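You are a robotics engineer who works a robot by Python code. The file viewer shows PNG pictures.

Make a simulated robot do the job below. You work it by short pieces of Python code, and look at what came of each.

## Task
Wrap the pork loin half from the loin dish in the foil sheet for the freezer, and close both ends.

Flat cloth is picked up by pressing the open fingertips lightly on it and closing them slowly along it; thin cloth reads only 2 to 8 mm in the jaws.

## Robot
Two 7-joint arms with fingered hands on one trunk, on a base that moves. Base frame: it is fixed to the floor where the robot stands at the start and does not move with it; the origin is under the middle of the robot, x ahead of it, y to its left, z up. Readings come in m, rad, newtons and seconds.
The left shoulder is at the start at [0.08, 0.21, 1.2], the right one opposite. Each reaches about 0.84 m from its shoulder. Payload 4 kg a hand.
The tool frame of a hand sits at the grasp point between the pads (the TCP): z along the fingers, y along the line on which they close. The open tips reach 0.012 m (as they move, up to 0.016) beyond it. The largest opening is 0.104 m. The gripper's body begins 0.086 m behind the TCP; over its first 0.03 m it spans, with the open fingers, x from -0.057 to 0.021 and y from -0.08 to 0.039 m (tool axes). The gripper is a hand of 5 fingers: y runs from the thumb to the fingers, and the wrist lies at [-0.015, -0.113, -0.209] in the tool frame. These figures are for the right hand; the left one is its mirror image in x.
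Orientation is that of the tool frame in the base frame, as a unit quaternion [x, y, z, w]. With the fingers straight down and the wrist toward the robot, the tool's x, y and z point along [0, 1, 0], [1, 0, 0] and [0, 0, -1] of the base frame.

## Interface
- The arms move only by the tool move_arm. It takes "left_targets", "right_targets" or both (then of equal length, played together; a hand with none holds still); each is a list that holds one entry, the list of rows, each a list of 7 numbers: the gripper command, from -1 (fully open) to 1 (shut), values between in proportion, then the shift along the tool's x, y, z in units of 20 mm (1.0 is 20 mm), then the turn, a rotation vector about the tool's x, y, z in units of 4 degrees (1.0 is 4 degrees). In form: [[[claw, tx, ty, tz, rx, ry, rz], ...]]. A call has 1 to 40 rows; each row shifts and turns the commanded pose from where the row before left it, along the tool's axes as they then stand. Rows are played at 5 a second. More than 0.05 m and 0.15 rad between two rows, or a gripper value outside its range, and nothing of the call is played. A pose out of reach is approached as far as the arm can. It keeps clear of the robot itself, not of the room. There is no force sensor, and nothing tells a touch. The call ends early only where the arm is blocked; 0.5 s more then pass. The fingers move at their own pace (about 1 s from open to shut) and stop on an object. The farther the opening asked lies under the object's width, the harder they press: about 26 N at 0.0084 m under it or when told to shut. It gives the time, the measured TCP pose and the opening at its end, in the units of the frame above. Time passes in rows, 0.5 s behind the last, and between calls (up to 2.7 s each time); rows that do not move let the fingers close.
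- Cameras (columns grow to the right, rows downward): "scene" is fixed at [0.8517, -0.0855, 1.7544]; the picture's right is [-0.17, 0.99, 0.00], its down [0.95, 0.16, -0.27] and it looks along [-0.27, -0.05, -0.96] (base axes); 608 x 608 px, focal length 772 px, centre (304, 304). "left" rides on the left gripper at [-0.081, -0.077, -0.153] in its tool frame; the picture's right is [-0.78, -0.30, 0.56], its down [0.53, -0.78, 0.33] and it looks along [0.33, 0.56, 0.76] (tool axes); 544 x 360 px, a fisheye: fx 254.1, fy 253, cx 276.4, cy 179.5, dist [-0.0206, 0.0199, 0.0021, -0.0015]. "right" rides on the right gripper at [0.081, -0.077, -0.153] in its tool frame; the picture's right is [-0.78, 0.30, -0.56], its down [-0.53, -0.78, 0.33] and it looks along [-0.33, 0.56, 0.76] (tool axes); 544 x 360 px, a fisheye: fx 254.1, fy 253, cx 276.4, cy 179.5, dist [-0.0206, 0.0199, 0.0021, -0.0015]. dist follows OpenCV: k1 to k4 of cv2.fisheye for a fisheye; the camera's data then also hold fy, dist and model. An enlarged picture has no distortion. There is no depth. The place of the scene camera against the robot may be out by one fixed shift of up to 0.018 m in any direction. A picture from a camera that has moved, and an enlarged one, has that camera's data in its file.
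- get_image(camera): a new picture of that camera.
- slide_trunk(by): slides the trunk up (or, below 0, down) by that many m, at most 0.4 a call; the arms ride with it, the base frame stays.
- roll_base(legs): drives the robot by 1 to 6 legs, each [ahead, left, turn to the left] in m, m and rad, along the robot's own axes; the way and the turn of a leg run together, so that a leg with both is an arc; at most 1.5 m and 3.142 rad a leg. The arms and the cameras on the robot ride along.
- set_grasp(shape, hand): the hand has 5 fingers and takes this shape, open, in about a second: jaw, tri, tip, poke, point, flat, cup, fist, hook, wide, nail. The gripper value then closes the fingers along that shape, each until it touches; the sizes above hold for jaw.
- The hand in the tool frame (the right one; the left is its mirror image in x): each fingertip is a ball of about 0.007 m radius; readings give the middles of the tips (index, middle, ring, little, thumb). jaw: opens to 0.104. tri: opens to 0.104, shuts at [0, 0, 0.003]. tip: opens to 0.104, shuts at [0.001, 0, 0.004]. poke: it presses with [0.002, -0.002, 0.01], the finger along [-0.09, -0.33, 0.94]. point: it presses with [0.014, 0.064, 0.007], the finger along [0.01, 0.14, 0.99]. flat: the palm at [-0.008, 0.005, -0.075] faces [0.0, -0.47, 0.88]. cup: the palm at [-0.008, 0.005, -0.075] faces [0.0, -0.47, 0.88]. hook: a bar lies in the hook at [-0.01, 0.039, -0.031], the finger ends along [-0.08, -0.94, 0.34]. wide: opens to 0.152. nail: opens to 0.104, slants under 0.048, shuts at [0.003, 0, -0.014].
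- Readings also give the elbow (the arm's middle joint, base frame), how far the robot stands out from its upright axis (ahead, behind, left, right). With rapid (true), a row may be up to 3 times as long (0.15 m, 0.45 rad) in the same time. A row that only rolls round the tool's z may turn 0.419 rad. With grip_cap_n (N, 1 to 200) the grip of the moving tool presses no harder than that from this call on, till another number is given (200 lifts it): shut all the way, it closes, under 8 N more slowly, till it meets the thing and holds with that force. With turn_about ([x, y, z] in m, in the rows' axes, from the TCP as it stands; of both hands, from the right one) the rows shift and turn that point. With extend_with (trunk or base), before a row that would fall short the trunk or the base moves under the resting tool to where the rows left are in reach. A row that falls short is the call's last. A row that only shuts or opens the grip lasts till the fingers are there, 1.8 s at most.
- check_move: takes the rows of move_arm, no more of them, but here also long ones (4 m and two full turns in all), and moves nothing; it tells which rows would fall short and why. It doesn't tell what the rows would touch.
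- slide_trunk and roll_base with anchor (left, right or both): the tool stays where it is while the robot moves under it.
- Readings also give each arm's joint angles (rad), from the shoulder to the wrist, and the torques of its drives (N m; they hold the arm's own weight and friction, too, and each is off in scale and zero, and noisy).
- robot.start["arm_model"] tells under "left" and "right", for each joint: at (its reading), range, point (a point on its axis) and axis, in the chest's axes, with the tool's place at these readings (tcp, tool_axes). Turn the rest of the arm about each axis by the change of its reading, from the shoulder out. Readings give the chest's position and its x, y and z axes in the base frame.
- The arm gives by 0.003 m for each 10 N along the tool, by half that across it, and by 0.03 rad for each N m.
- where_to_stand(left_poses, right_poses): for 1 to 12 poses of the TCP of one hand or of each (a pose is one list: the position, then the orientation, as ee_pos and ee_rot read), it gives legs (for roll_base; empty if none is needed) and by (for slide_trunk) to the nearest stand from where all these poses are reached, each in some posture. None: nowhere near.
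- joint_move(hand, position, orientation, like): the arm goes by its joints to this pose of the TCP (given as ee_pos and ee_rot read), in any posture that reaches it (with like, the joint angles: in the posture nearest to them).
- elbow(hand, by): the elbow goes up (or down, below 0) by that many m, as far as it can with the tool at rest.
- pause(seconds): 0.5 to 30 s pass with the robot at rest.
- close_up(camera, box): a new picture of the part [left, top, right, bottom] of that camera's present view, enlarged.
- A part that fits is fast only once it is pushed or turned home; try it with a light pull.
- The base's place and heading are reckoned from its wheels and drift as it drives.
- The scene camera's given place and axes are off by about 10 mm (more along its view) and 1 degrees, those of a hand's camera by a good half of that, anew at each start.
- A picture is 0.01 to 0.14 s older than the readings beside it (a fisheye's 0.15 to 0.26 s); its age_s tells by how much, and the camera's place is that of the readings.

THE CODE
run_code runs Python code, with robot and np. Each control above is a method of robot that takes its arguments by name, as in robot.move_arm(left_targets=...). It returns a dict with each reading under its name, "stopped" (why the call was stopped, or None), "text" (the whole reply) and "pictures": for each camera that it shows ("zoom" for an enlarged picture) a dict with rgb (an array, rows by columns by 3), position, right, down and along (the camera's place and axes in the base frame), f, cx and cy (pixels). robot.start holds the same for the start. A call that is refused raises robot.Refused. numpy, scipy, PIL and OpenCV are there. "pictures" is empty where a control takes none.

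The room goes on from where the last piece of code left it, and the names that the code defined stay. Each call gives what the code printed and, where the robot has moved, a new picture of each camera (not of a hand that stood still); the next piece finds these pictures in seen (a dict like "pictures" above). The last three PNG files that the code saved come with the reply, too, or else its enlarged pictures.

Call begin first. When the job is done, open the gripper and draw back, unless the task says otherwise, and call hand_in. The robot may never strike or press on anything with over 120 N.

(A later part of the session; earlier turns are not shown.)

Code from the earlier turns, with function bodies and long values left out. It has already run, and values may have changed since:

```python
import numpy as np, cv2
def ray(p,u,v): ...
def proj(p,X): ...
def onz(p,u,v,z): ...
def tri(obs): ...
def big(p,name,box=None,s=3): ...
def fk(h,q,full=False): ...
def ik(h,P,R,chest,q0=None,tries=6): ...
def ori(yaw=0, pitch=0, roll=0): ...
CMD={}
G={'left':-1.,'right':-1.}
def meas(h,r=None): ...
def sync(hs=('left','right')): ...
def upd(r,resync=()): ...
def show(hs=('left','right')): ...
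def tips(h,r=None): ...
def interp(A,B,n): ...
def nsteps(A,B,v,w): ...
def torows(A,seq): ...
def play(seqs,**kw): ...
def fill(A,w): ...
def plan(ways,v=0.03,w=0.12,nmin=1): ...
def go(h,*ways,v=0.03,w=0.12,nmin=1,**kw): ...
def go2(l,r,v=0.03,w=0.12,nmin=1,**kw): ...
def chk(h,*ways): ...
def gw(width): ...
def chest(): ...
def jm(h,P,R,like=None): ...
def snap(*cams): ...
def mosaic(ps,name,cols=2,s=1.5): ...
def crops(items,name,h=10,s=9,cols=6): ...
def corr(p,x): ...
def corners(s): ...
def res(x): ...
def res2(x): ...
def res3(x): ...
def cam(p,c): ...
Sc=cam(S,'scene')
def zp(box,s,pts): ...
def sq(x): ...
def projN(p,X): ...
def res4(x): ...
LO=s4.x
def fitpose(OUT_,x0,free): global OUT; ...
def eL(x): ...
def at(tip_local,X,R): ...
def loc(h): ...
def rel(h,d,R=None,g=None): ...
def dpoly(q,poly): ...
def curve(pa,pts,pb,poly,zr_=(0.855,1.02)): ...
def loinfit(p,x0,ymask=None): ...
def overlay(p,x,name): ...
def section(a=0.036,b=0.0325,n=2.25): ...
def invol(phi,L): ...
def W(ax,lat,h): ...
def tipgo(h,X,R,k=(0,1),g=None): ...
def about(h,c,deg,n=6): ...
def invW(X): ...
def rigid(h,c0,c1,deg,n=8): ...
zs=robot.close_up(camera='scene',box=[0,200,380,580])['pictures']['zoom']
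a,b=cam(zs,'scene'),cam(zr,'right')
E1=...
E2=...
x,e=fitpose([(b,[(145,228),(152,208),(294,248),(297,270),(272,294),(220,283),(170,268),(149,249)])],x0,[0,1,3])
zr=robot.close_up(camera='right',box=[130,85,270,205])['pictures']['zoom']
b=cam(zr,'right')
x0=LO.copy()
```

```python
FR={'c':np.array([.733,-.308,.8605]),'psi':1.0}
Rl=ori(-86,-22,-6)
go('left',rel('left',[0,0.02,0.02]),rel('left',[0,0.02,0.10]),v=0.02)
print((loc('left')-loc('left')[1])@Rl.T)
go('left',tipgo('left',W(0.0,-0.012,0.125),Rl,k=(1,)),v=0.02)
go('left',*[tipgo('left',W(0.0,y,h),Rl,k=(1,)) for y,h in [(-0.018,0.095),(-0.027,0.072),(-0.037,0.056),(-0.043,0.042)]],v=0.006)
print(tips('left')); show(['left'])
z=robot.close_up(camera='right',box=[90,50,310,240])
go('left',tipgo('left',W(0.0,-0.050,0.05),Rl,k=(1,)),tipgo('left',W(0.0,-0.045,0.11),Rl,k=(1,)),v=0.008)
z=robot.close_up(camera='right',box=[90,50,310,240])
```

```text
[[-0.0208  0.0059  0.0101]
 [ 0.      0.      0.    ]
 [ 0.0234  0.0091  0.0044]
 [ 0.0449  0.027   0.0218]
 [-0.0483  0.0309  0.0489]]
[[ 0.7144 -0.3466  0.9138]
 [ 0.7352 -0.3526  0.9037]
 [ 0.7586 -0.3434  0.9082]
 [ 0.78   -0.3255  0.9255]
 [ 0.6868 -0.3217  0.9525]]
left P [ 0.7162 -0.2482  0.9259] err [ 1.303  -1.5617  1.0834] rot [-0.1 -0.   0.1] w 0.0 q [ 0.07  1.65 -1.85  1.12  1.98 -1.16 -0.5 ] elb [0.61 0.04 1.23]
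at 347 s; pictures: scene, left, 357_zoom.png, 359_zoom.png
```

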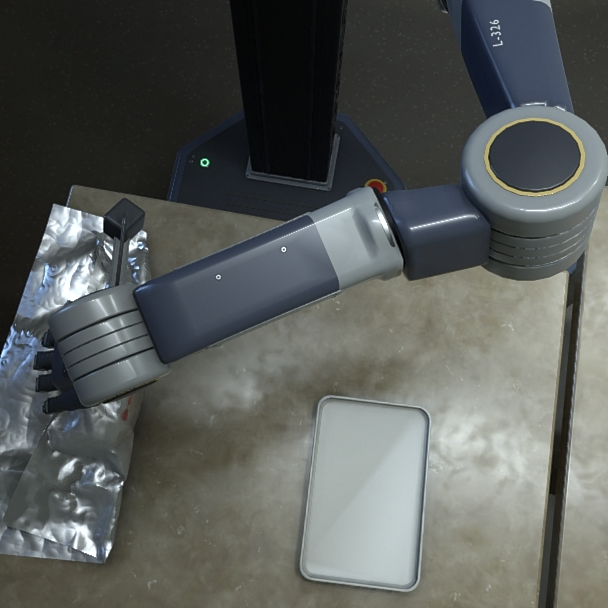

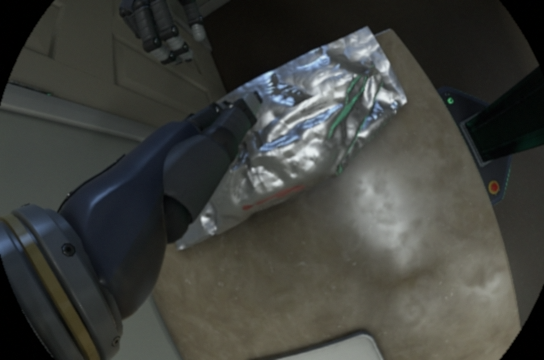

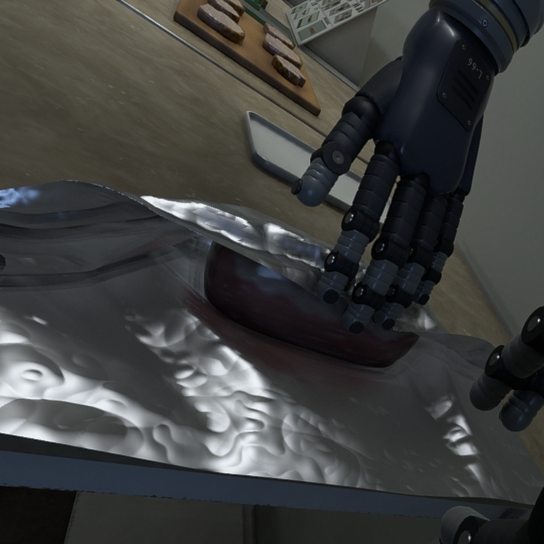

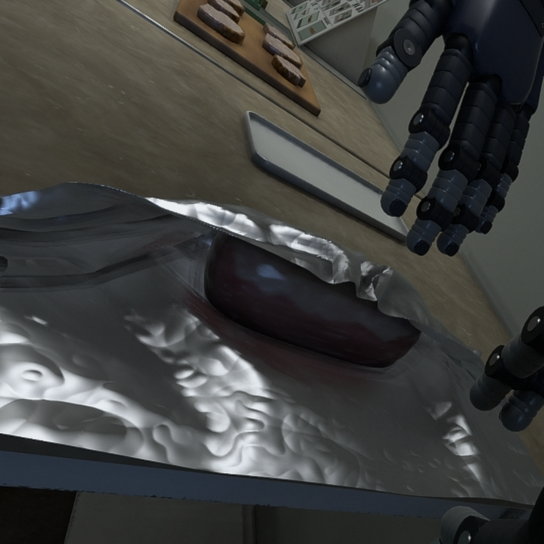

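```python
def stroke(ax,pts,R,h='left',k=(1,),up=0.115,out=-0.006):
    go(h,tipgo(h,W(ax,pts[0][0],up),R,k=k),v=0.02)
    go(h,*[tipgo(h,W(ax,y,hh),R,k=k) for y,hh in pts],v=0.007)
    y,hh=pts[-1]
    go(h,tipgo(h,W(ax,y+out,hh+0.008),R,k=k),tipgo(h,W(ax,y+out,up),R,k=k),v=0.012)
stroke(-0.052,[(-0.016,0.09),(-0.024,0.069),(-0.034,0.054),(-0.040,0.040)],Rl)
z=robot.close_up(camera='right',box=[30,50,310,260])
stroke(-0.125,[(-0.018,0.07),(-0.022,0.04),(-0.026,0.012)],Rl,out=0)
z=robot.close_up(camera='right',box=[30,50,310,260])
stroke(0.112,[(-0.02,0.07),(-0.024,0.04),(-0.028,0.014)],ori(-70,-15,-6),out=0,up=0.125)
z=robot.close_up(camera='right',box=[30,50,330,280])
```

```text
at 371 s; pictures: scene, left, 364_zoom.png, 368_zoom.png, 372_zoom.png
```

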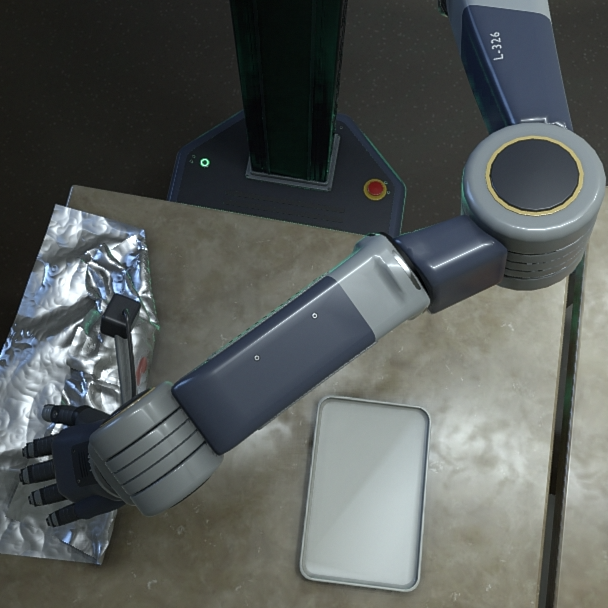

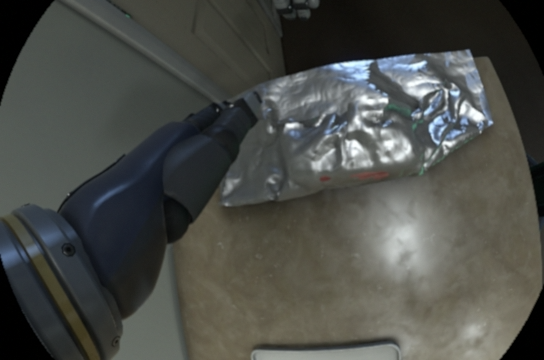

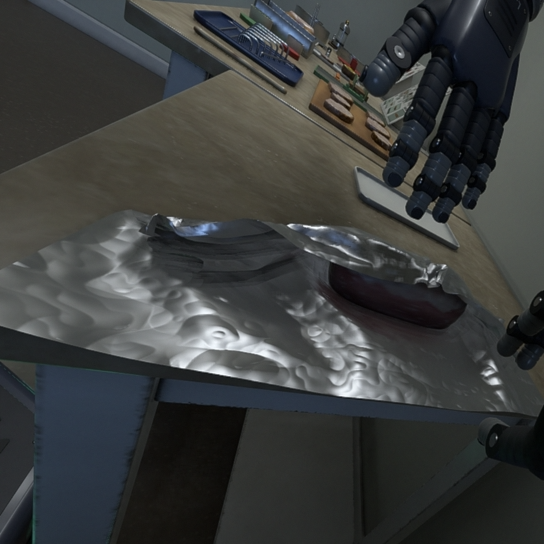

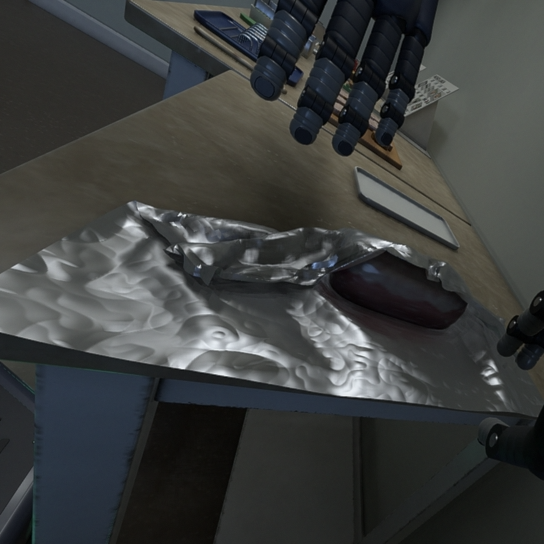

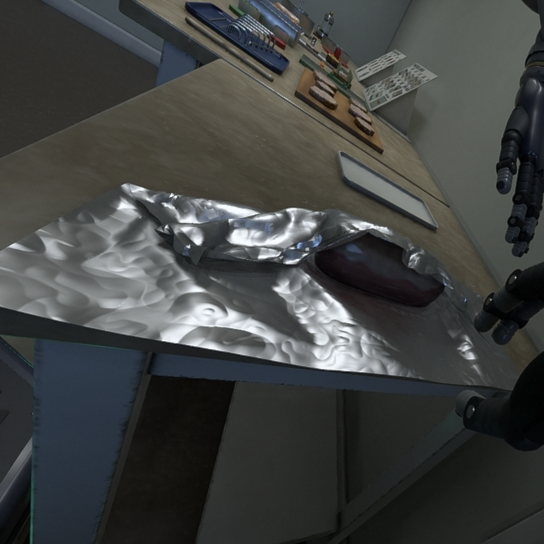

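```python
go('left',([.74,-0.02,0.98],ori(-75,10)),v=0.03)
Rr_=ori(86,40)
chk('right',([.735,-0.47,0.875],Rr_),([.735,-0.4215,0.866],))
go('right',([.737,-0.485,0.90],Rr_,gw(0.036)),v=0.02)
go('right',([.737,-0.465,0.866],),v=0.01); print(tips('right'))
z=robot.close_up(camera='right',box=[170,120,370,320])
go('right',([.737,-0.4205,0.8665],),v=0.006); print(tips('right')); show(['right'])
z=robot.close_up(camera='right',box=[170,120,370,320])
```

```text
every row is in reach
right fingertips at the last pose, as now bent (base frame): [[0.726, -0.396, 0.879], [0.744, -0.398, 0.878], [0.755, -0.463, 0.902], [0.766, -0.469, 0.907], [0.732, -0.44, 0.844]]
[[ 0.7269 -0.4412  0.8781]
 [ 0.744  -0.4429  0.8785]
 [ 0.7559 -0.5054  0.9032]
 [ 0.7681 -0.5106  0.9064]
 [ 0.733  -0.4815  0.8462]]
[[ 0.7282 -0.3964  0.8773]
 [ 0.7453 -0.398   0.8777]
 [ 0.7573 -0.4605  0.9023]
 [ 0.7695 -0.4657  0.9056]
 [ 0.7343 -0.4366  0.8454]]
right P [ 0.7353 -0.4187  0.8644] err [-1.7  1.8 -2.1] rot [-0.1  0.1  0.1] w 0.0363 q [ 0.88  0.83 -0.98  0.84  1.99 -1.67 -1.75] elb [ 0.44 -0.59  0.99]
at 378 s; pictures: scene, right, left, 378_zoom.png, 380_zoom.png
```

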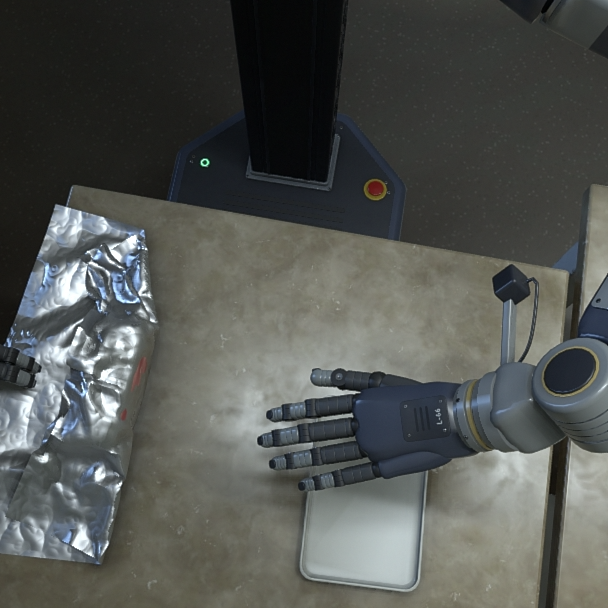

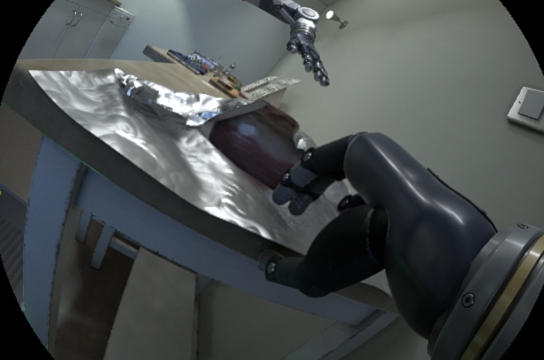

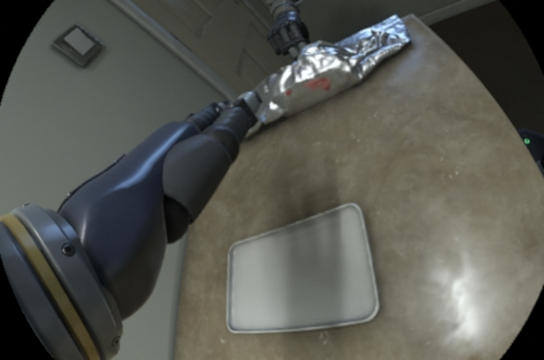

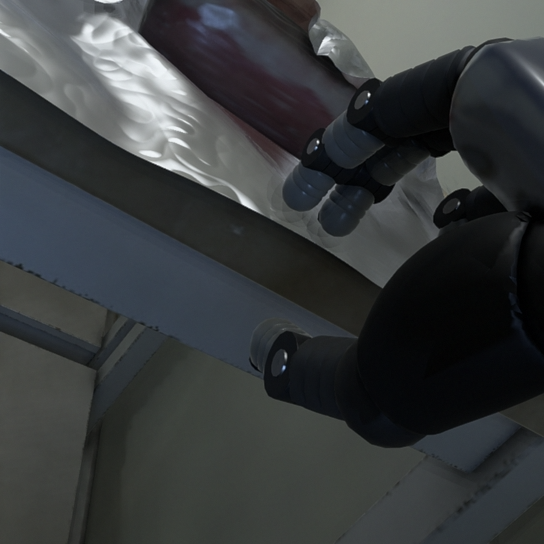

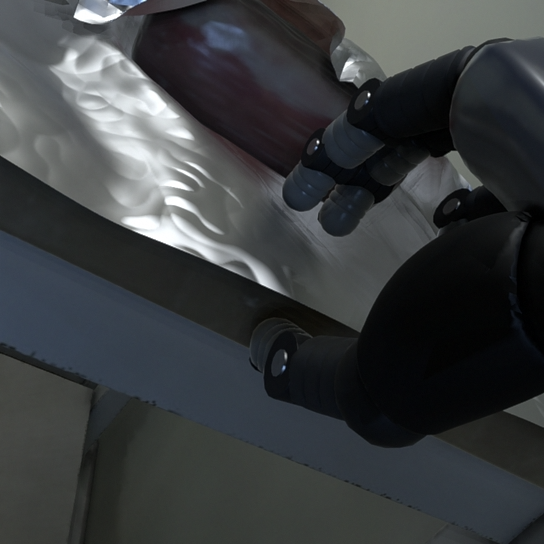

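```python
go('right',([.737,-0.418,0.870],),([.737,-0.4165,0.888],),v=0.004); print(tips('right'))
z=robot.close_up(camera='right',box=[190,140,350,300])
go('right',([.737,-0.427,0.881],None,gw(0.003)),nmin=7,grip_cap_n=12)
r=go('right',(None,None,1),nmin=4); print(r['right_gripper_width'],tips('right'))
z=robot.close_up(camera='right',box=[190,140,350,300])
go('right',([.736,-0.421,0.905],ori(88,34)),v=0.006)
z=robot.close_up(camera='right',box=[100,60,400,340])
```

```text
[[ 0.7297 -0.3933  0.9001]
 [ 0.7468 -0.3949  0.9005]
 [ 0.7588 -0.4574  0.9251]
 [ 0.771  -0.4626  0.9284]
 [ 0.7358 -0.4335  0.8682]]
0.0001 [[ 0.7272 -0.4201  0.8768]
 [ 0.7423 -0.4223  0.8785]
 [ 0.7558 -0.4708  0.9202]
 [ 0.768  -0.4765  0.9253]
 [ 0.7343 -0.4289  0.8737]]
at 385 s; pictures: scene, right, 383_zoom.png, 386_zoom.png, 388_zoom.png
```

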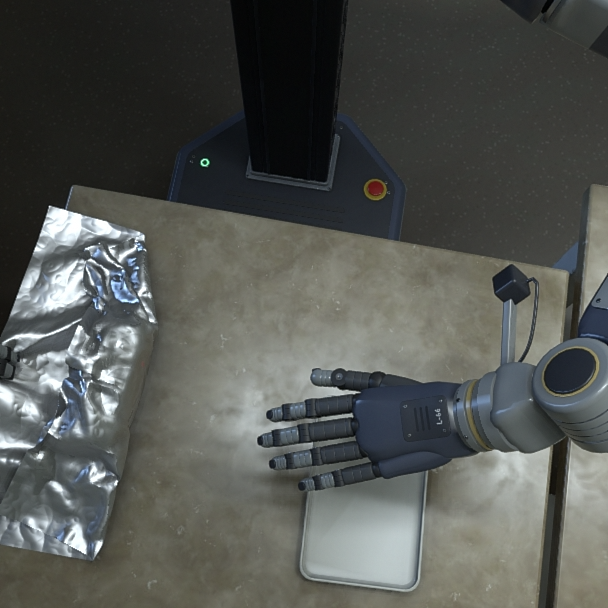

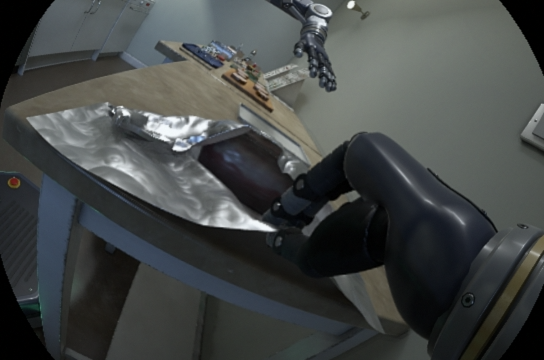

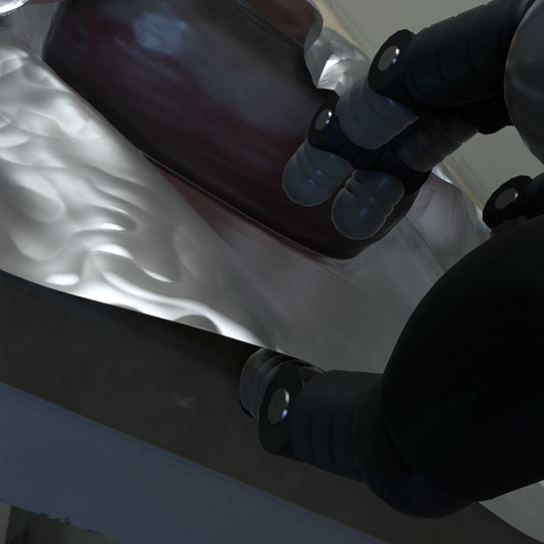

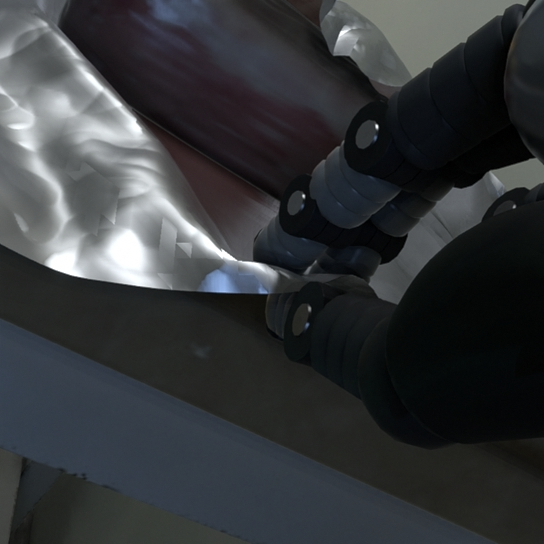

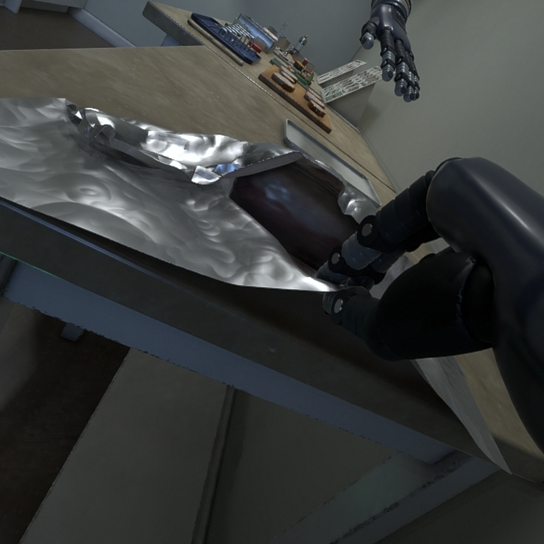

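```python
FR={'c':np.array([.734,-.313,.8605]),'psi':0.0}
SEC=section(0.037,0.033,2.5); print(SEC[2][-1])
for phi in range(30,200,15): print(phi,np.round(invol(phi,0.118),3))
ws=[]
for phi,p in [(40,27),(55,18),(70,9),(85,0),(100,-8)]:
    y,h=invol(phi,0.118); ws.append((W(0.001,-y-0.002,h+0.002),ori(88,p)))
go('right',*ws,v=0.006); show(['right'])
z=robot.close_up(camera='left',box=[220,0,420,150])
```

```text
0.22927648795163297
30 [0.105 0.052]
45 [0.09 0.07]
60 [0.073 0.084]
75 [0.055 0.091]
90 [0.037 0.094]
105 [0.023 0.092]
120 [0.012 0.088]
135 [0.005 0.082]
150 [-0.     0.075]
165 [-0.003  0.069]
180 [-0.003  0.066]
195 [-0.016  0.064]
right P [ 0.7334 -0.3402  0.9537] err [-1.6     2.2518 -1.6672] rot [-0.3  0.1 -0.2] w 0.0001 q [ 0.68  1.24 -1.22  1.42  1.56 -1.52 -0.86] elb [ 0.52 -0.61  1.09]
at 389 s; pictures: scene, right, 391_zoom.png
```

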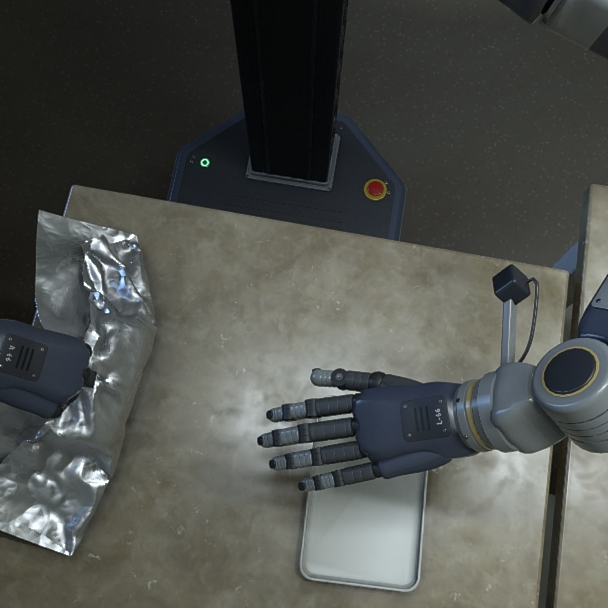

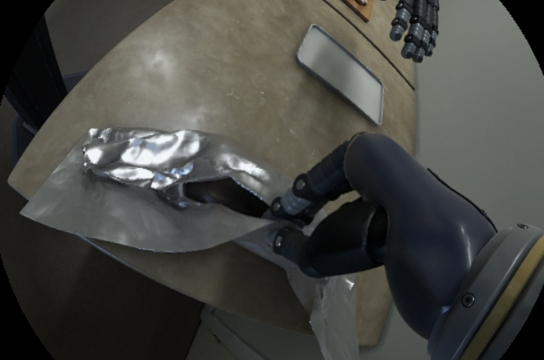

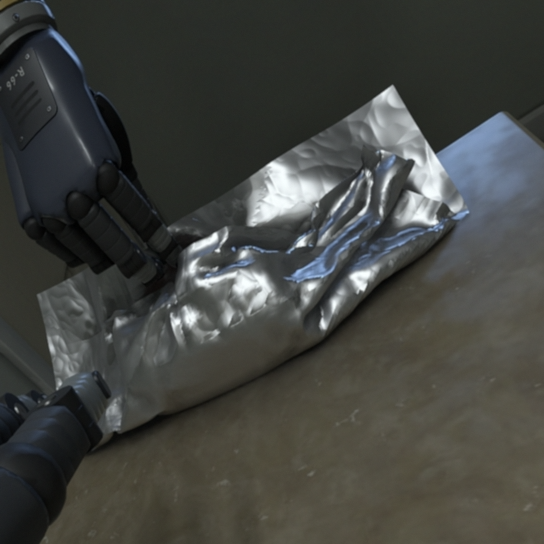

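```python
r=upd(robot.set_grasp(shape='jaw',hand='left')); G['left']=-1
go('left',([.86,-0.17,1.03],ori(-55,0),0.5),v=0.03); show()
zl=robot.close_up(camera='left',box=[200,20,500,320])['pictures']['zoom']
zs=robot.close_up(camera='scene',box=[0,190,230,420])['pictures']['zoom']
zr=robot.close_up(camera='right',box=[130,130,390,360])['pictures']['zoom']
```

```text
left P [ 0.8598 -0.1723  1.0309] err [-0.2 -2.3  0.9] rot [-0.   0.1  0. ] w 0.0283 q [ 0.38  1.74 -1.69  1.05  2.   -0.94 -0.37] elb [0.58 0.13 1.25]
right P [ 0.7343 -0.3416  0.9522] err [-0.7     0.8518 -3.1672] rot [-0.3  0.2 -0.2] w 0.0001 q [ 0.68  1.23 -1.23  1.42  1.56 -1.51 -0.86] elb [ 0.52 -0.61  1.09]
at 393 s; pictures: scene, left, 395_zoom.png, 396_zoom.png, 397_zoom.png
```

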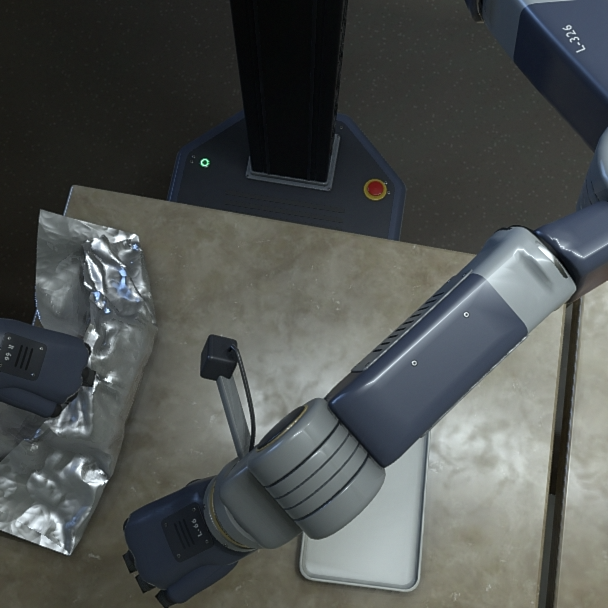

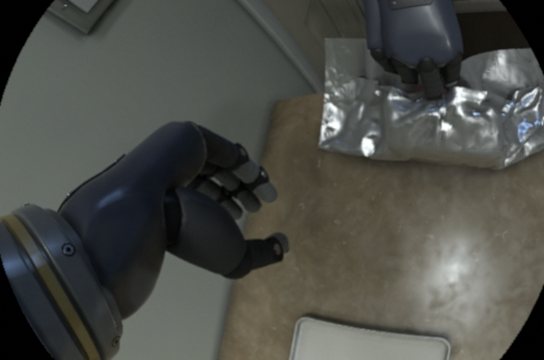

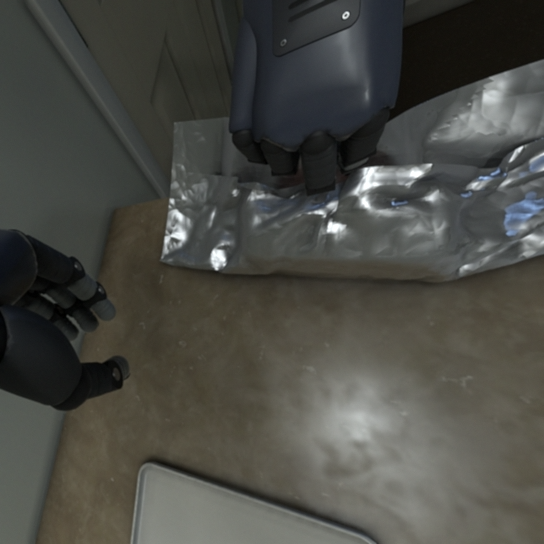

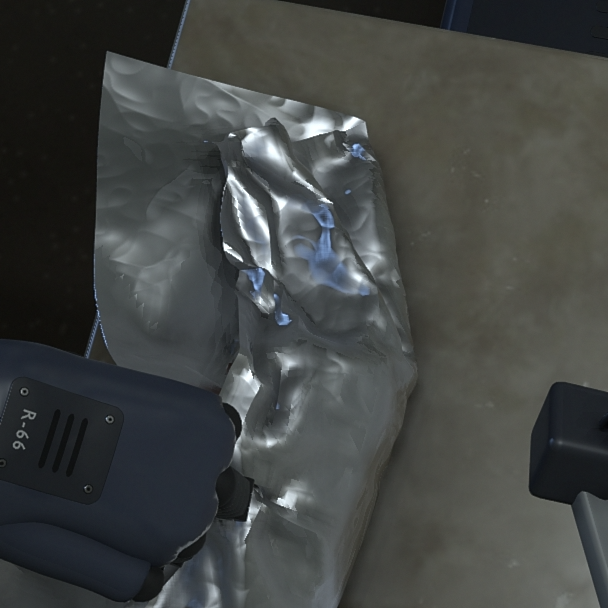

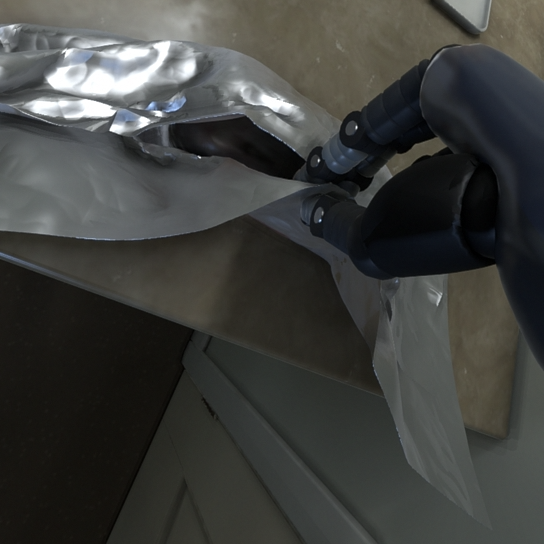

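```python
go('left',([.80,-0.10,0.97],ori(-70,15),0.5),v=0.03)
go('right',(W(0.001,-0.018,0.095),ori(88,-10)),(W(0.001,-0.005,0.091),ori(88,-16)),v=0.004)
z=robot.close_up(camera='right',box=[160,130,340,310])
go('right',(W(0.001,0.008,0.085),ori(88,-24)),v=0.004); show(['right'])
z=robot.close_up(camera='right',box=[160,130,340,310])
z=robot.close_up(camera='left',box=[240,0,460,180])
```

```text
right P [ 0.7331 -0.3021  0.9434] err [-1.9  2.9 -2.1] rot [-0.6  0.3 -0.4] w 0.0001 q [ 0.44  1.33 -1.33  1.36  1.41 -1.57 -0.65] elb [ 0.57 -0.56  1.13]
at 398 s; pictures: scene, right, left, 401_zoom.png, 403_zoom.png, 404_zoom.png
```

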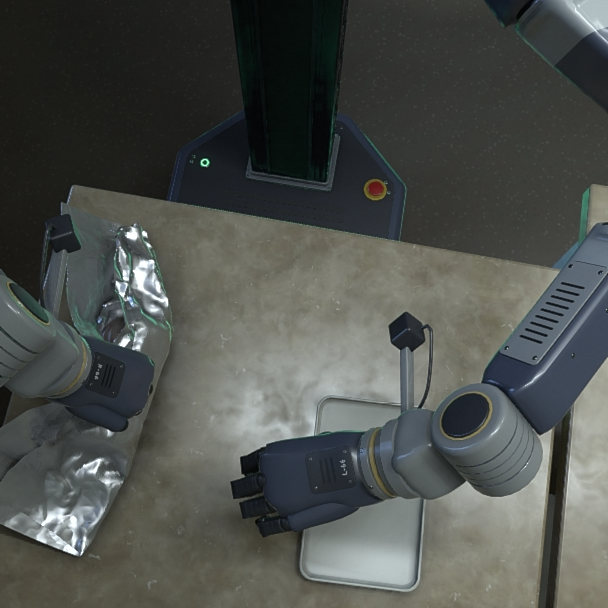

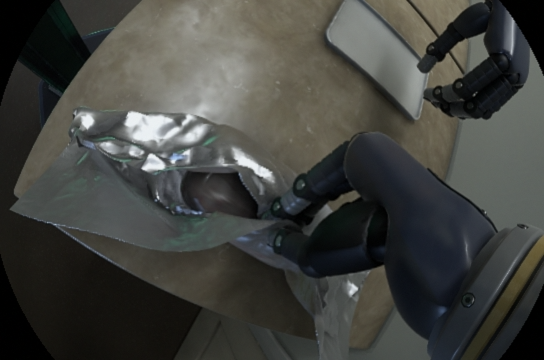

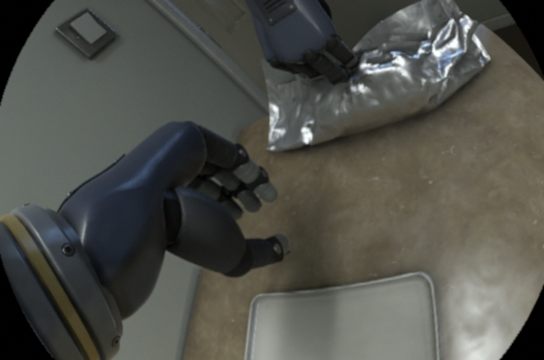

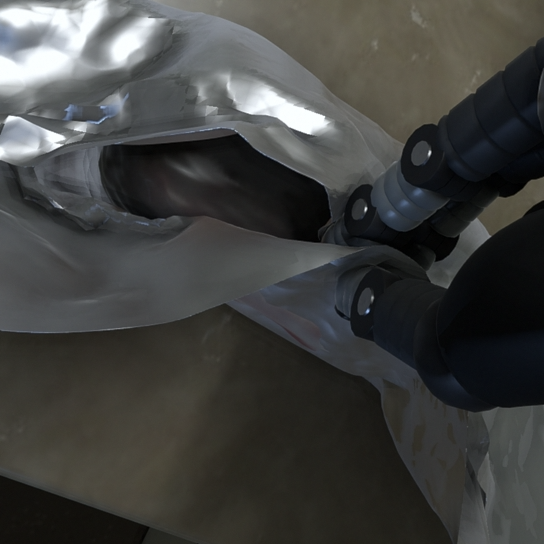

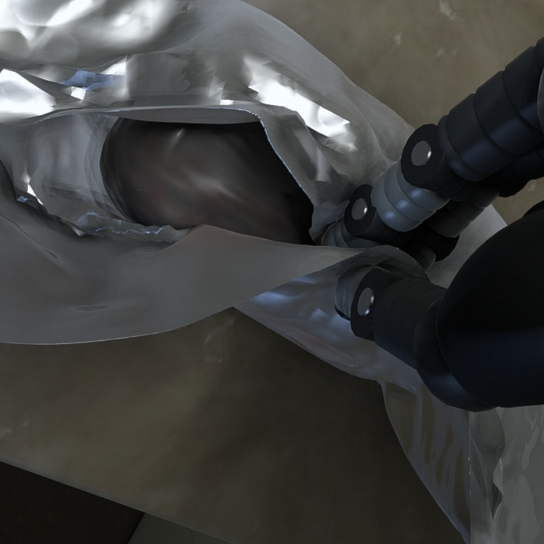

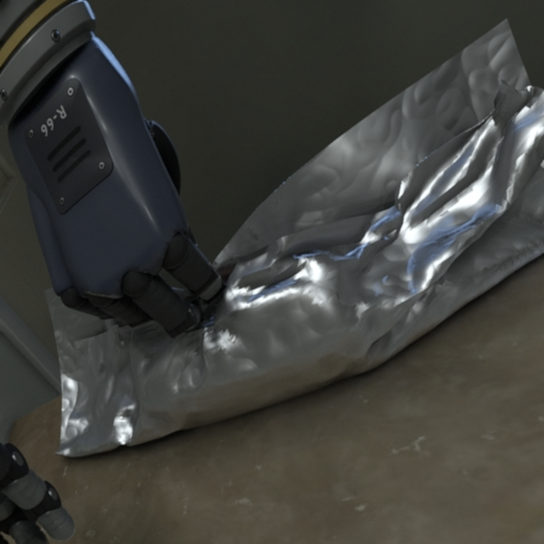

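```python
go('right',(W(0.001,-0.010,0.094),ori(88,-12)),(W(0.001,-0.035,0.093),ori(88,3)),(W(0.001,-0.060,0.082),ori(88,16)),(W(0.001,-0.078,0.066),ori(88,26)),v=0.005); show(['right'])
zr=robot.close_up(camera='right',box=[90,70,390,360])['pictures']['zoom']
zs=robot.close_up(camera='scene',box=[0,190,390,580])['pictures']['zoom']
zl=robot.close_up(camera='left',box=[240,0,500,200])['pictures']['zoom']
```

```text
right P [ 0.7321 -0.3905  0.9251] err [-2.9  0.5 -1.4] rot [-0.3  0.2  0.1] w 0.0001 q [ 0.9   0.92 -1.04  1.19  1.85 -1.57 -1.41] elb [ 0.44 -0.61  1.01]
at 404 s; pictures: scene, right, 407_zoom.png, 408_zoom.png, 409_zoom.png
```

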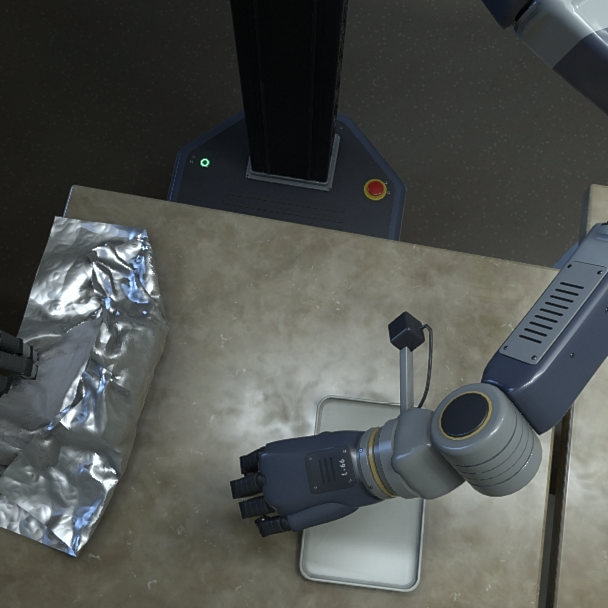

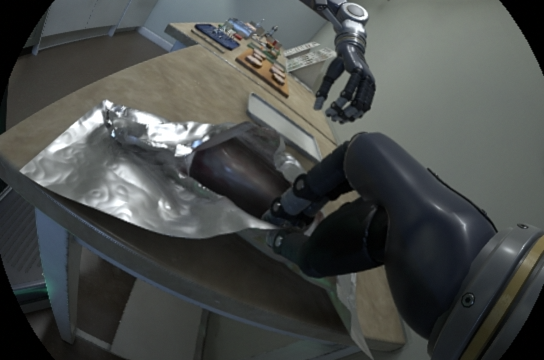

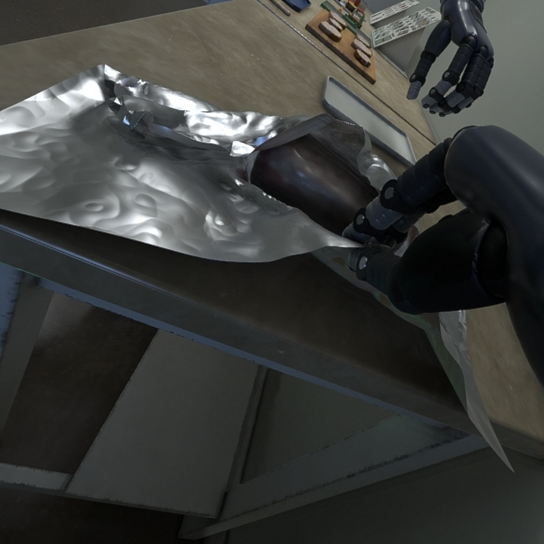

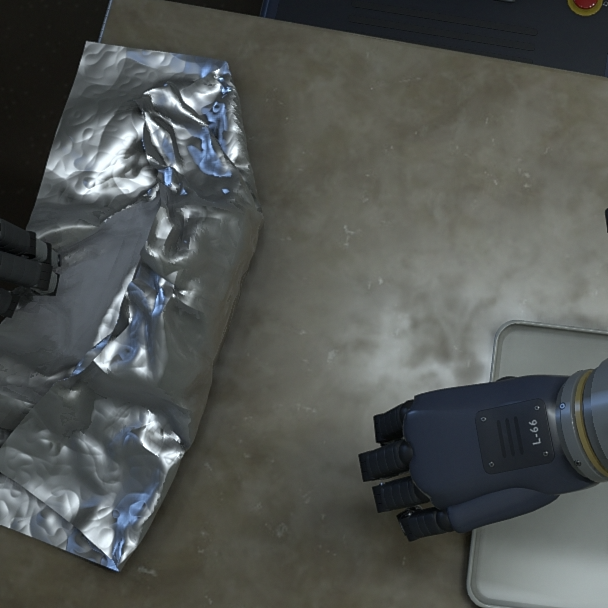

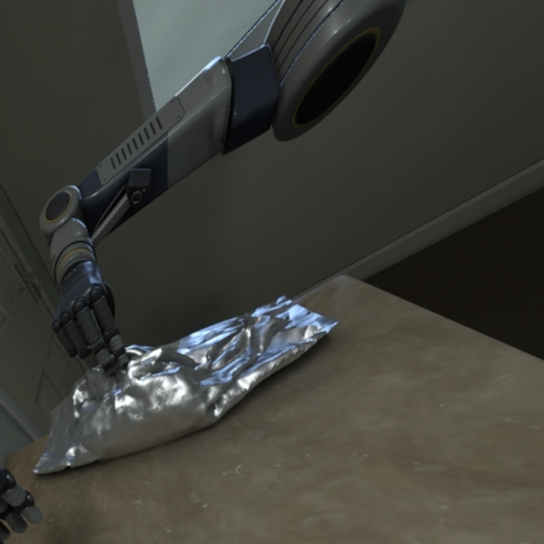

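```python
go('right',([.736,-0.412,0.905],ori(86,33)),([.736,-0.426,0.884],ori(85,38)),v=0.005)
go('right',([.736,-0.423,0.887],None,gw(0.025)),nmin=4)
z=robot.close_up(camera='right',box=[190,140,350,300])
go('right',rel('right',[0,-0.02,0.002]),rel('right',[0,-0.05,0.008]),v=0.005)
go('right',([.75,-0.49,0.96],ori(65,25),gw(0.04)),v=0.02)
go('left',([.74,-0.12,0.99],ori(-80,5)),v=0.03)
zr=robot.close_up(camera='right',box=[40,50,360,300])['pictures']['zoom']
zs=robot.close_up(camera='scene',box=[0,190,390,580])['pictures']['zoom']
```

```text
at 414 s; pictures: scene, right, left, 413_zoom.png, 417_zoom.png, 418_zoom.png
```

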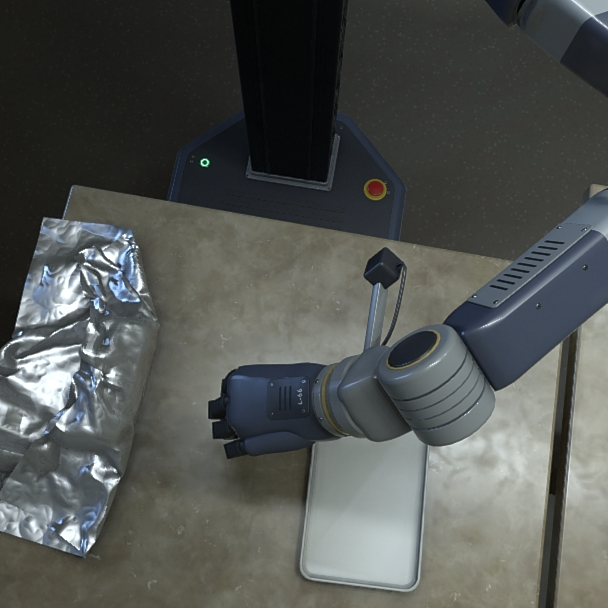

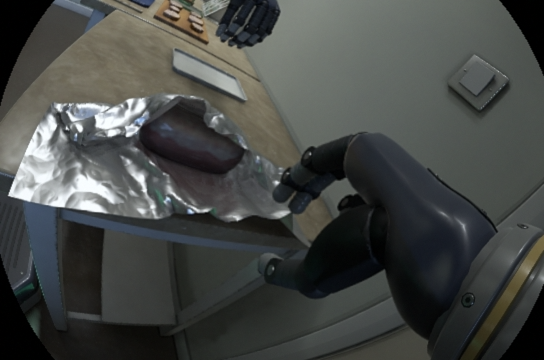

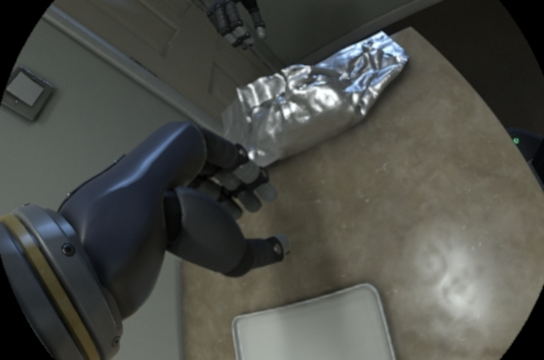

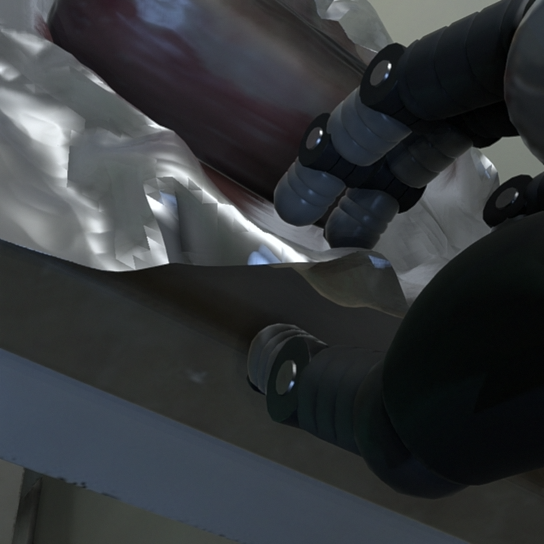

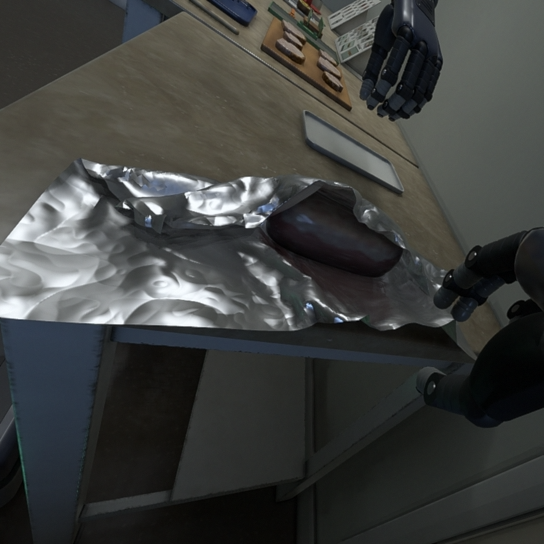

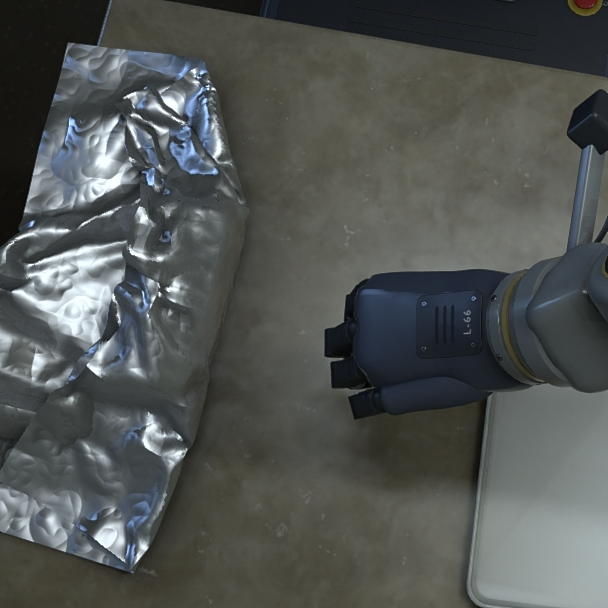

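```python
a,b=cam(zs,'scene'),cam(zr,'right')
E1=curve(a,[(140,200),(133,230),(125,265),(112,298),(113,328),(95,355),(75,380),(45,400)],b,[(240,224),(265,222),(280,205),(322,182),(355,190),(357,212),(385,235),(403,248),(440,272)])
print(E1)
print('base line',[onz(b,u,v,0.866) for u,v in [(275,243),(310,258),(350,272),(378,276)]])
print('edge',[onz(b,u,v,0.865) for u,v in [(0,318),(100,324),(200,327),(285,330),(330,322),(380,330),(440,322)]])
print('left side',[onz(Sc,u,v,0.885) for u,v in [(158,325),(148,370),(138,410),(120,480)]])
```

```text
[[ 0.6677 -0.3365  0.927   0.1389]
 [ 0.6933 -0.3298  0.948   0.5444]
 [ 0.7168 -0.3318  0.941   0.196 ]
 [ 0.7392 -0.3384  0.931   0.1957]
 [ 0.7586 -0.335   0.924   0.156 ]
 [ 0.7786 -0.3432  0.923   0.1753]
 [ 0.7973 -0.3522  0.924   0.0135]
 [ 0.8137 -0.3676  0.928   0.3494]]
base line [array([ 0.6707, -0.3321,  0.866 ]), array([ 0.7039, -0.3388,  0.866 ]), array([ 0.7483, -0.3425,  0.866 ]), array([ 0.7868, -0.3351,  0.866 ])]
edge [array([ 0.5579, -0.4428,  0.865 ]), array([ 0.5886, -0.4408,  0.865 ]), array([ 0.6307, -0.4358,  0.865 ]), array([ 0.6824, -0.4301,  0.865 ]), array([ 0.7201, -0.4155,  0.865 ]), array([ 0.7733, -0.4159,  0.865 ]), array([ 0.8724, -0.3878,  0.865 ])]
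left side [array([ 0.6545, -0.2704,  0.885 ]), array([ 0.7078, -0.2708,  0.885 ]), array([ 0.754 , -0.2723,  0.885 ]), array([ 0.832 , -0.2755,  0.885 ])]
at 414 s; pictures: none, as the robot has not moved
```

```python
FR={'c':np.array([.733,-.307,.8605]),'psi':-1.5}
r=upd(robot.set_grasp(shape='flat',hand='left')); G['left']=-1
Rl=ori(-88,-15,-8)
go('left',(CMD['left'][0]+[0,-0.03,0.02],Rl),v=0.02)
print((loc('left')-loc('left')[1])@Rl.T)
stroke(-0.040,[(-0.010,0.095),(-0.014,0.070),(-0.022,0.062),(-0.031,0.052),(-0.037,0.042)],Rl,out=-0.008)
z=robot.close_up(camera='right',box=[90,60,290,220])
```

```text
[[-0.0219  0.0036  0.012 ]
 [ 0.      0.      0.    ]
 [ 0.0227  0.0051  0.0065]
 [ 0.0459  0.0246  0.0204]
 [-0.0476  0.0323  0.0483]]
at 424 s; pictures: scene, left, 425_zoom.png
```

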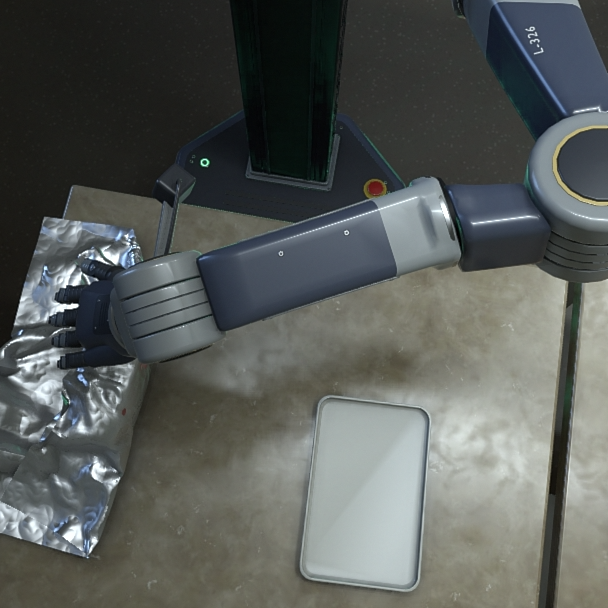

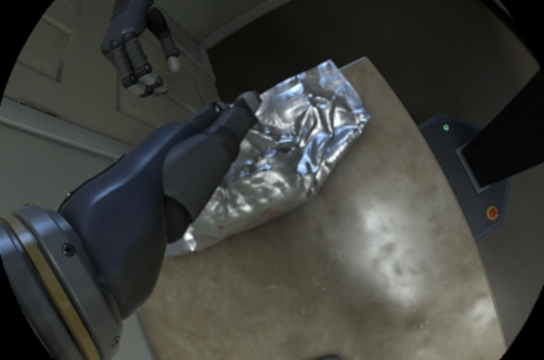

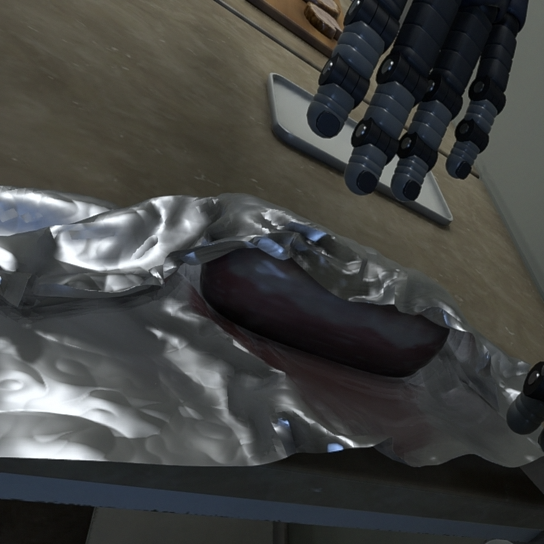

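```python
r=upd(robot.set_grasp(shape='tri',hand='left')); G['left']=-1
go2([([.84,-0.20,1.06],ori(-62,-8),0.3)],[([.78,-0.53,0.95],ori(50,20))],v=0.03); show()
zl=robot.close_up(camera='left',box=[250,0,530,200])['pictures']['zoom']
zr=robot.close_up(camera='right',box=[0,20,340,300])['pictures']['zoom']
```

```text
left P [ 0.8367 -0.2028  1.061 ] err [-3.3 -2.8  1. ] rot [ 0.2 -0.2 -0.3] w 0.0422 q [ 0.22  1.79 -1.66  0.93  2.   -1.17 -0.42] elb [0.59 0.09 1.27]
right P [ 0.7778 -0.5287  0.9483] err [-2.2  1.3 -1.7] rot [-0.2  0.  -0.1] w 0.0383 q [ 1.19  0.94 -1.03  1.32  1.64 -1.29 -1.03] elb [ 0.39 -0.64  1.02]
at 426 s; pictures: scene, right, left, 429_zoom.png, 430_zoom.png
```

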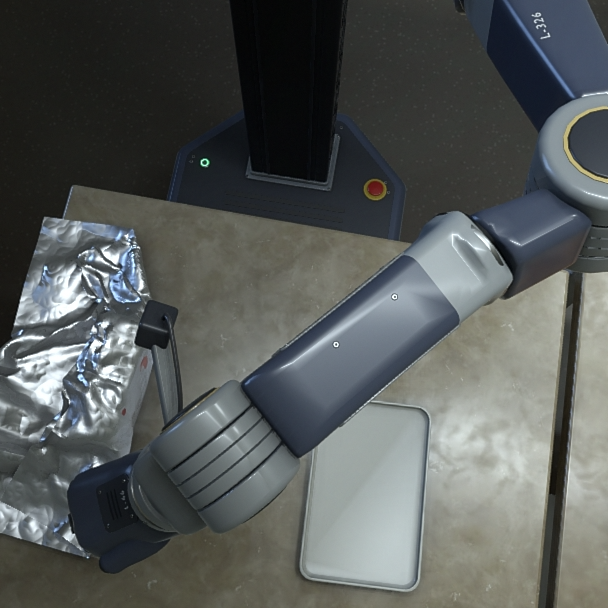

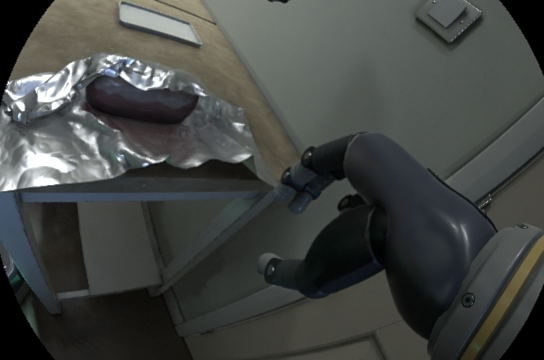

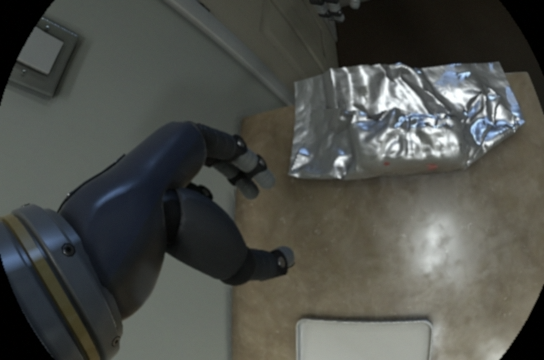

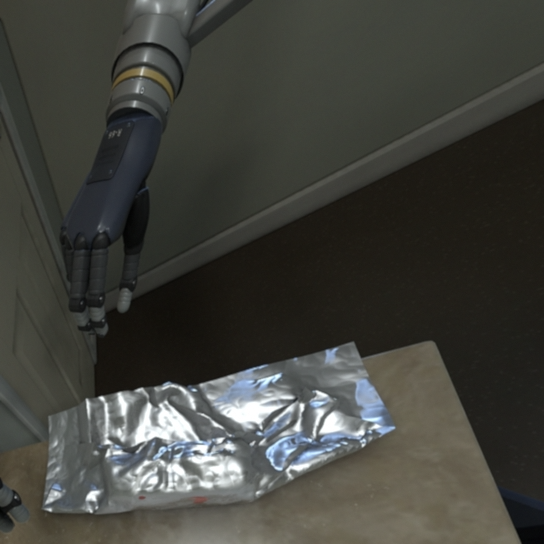

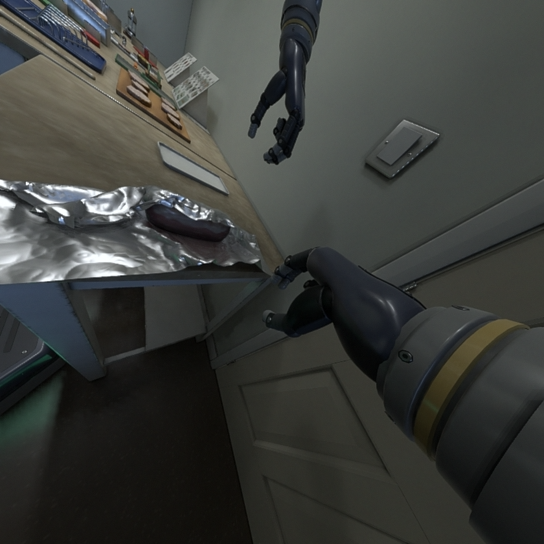

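```python
zl=robot.close_up(camera='left',box=[280,30,420,170])['pictures']['zoom']
zr=robot.close_up(camera='right',box=[130,75,290,235])['pictures']['zoom']
Lv=cam(seen['left'],'left'); Rv=cam(seen['right'],'right')
```

```text
at 426 s; pictures: 432_zoom.png, 433_zoom.png
```

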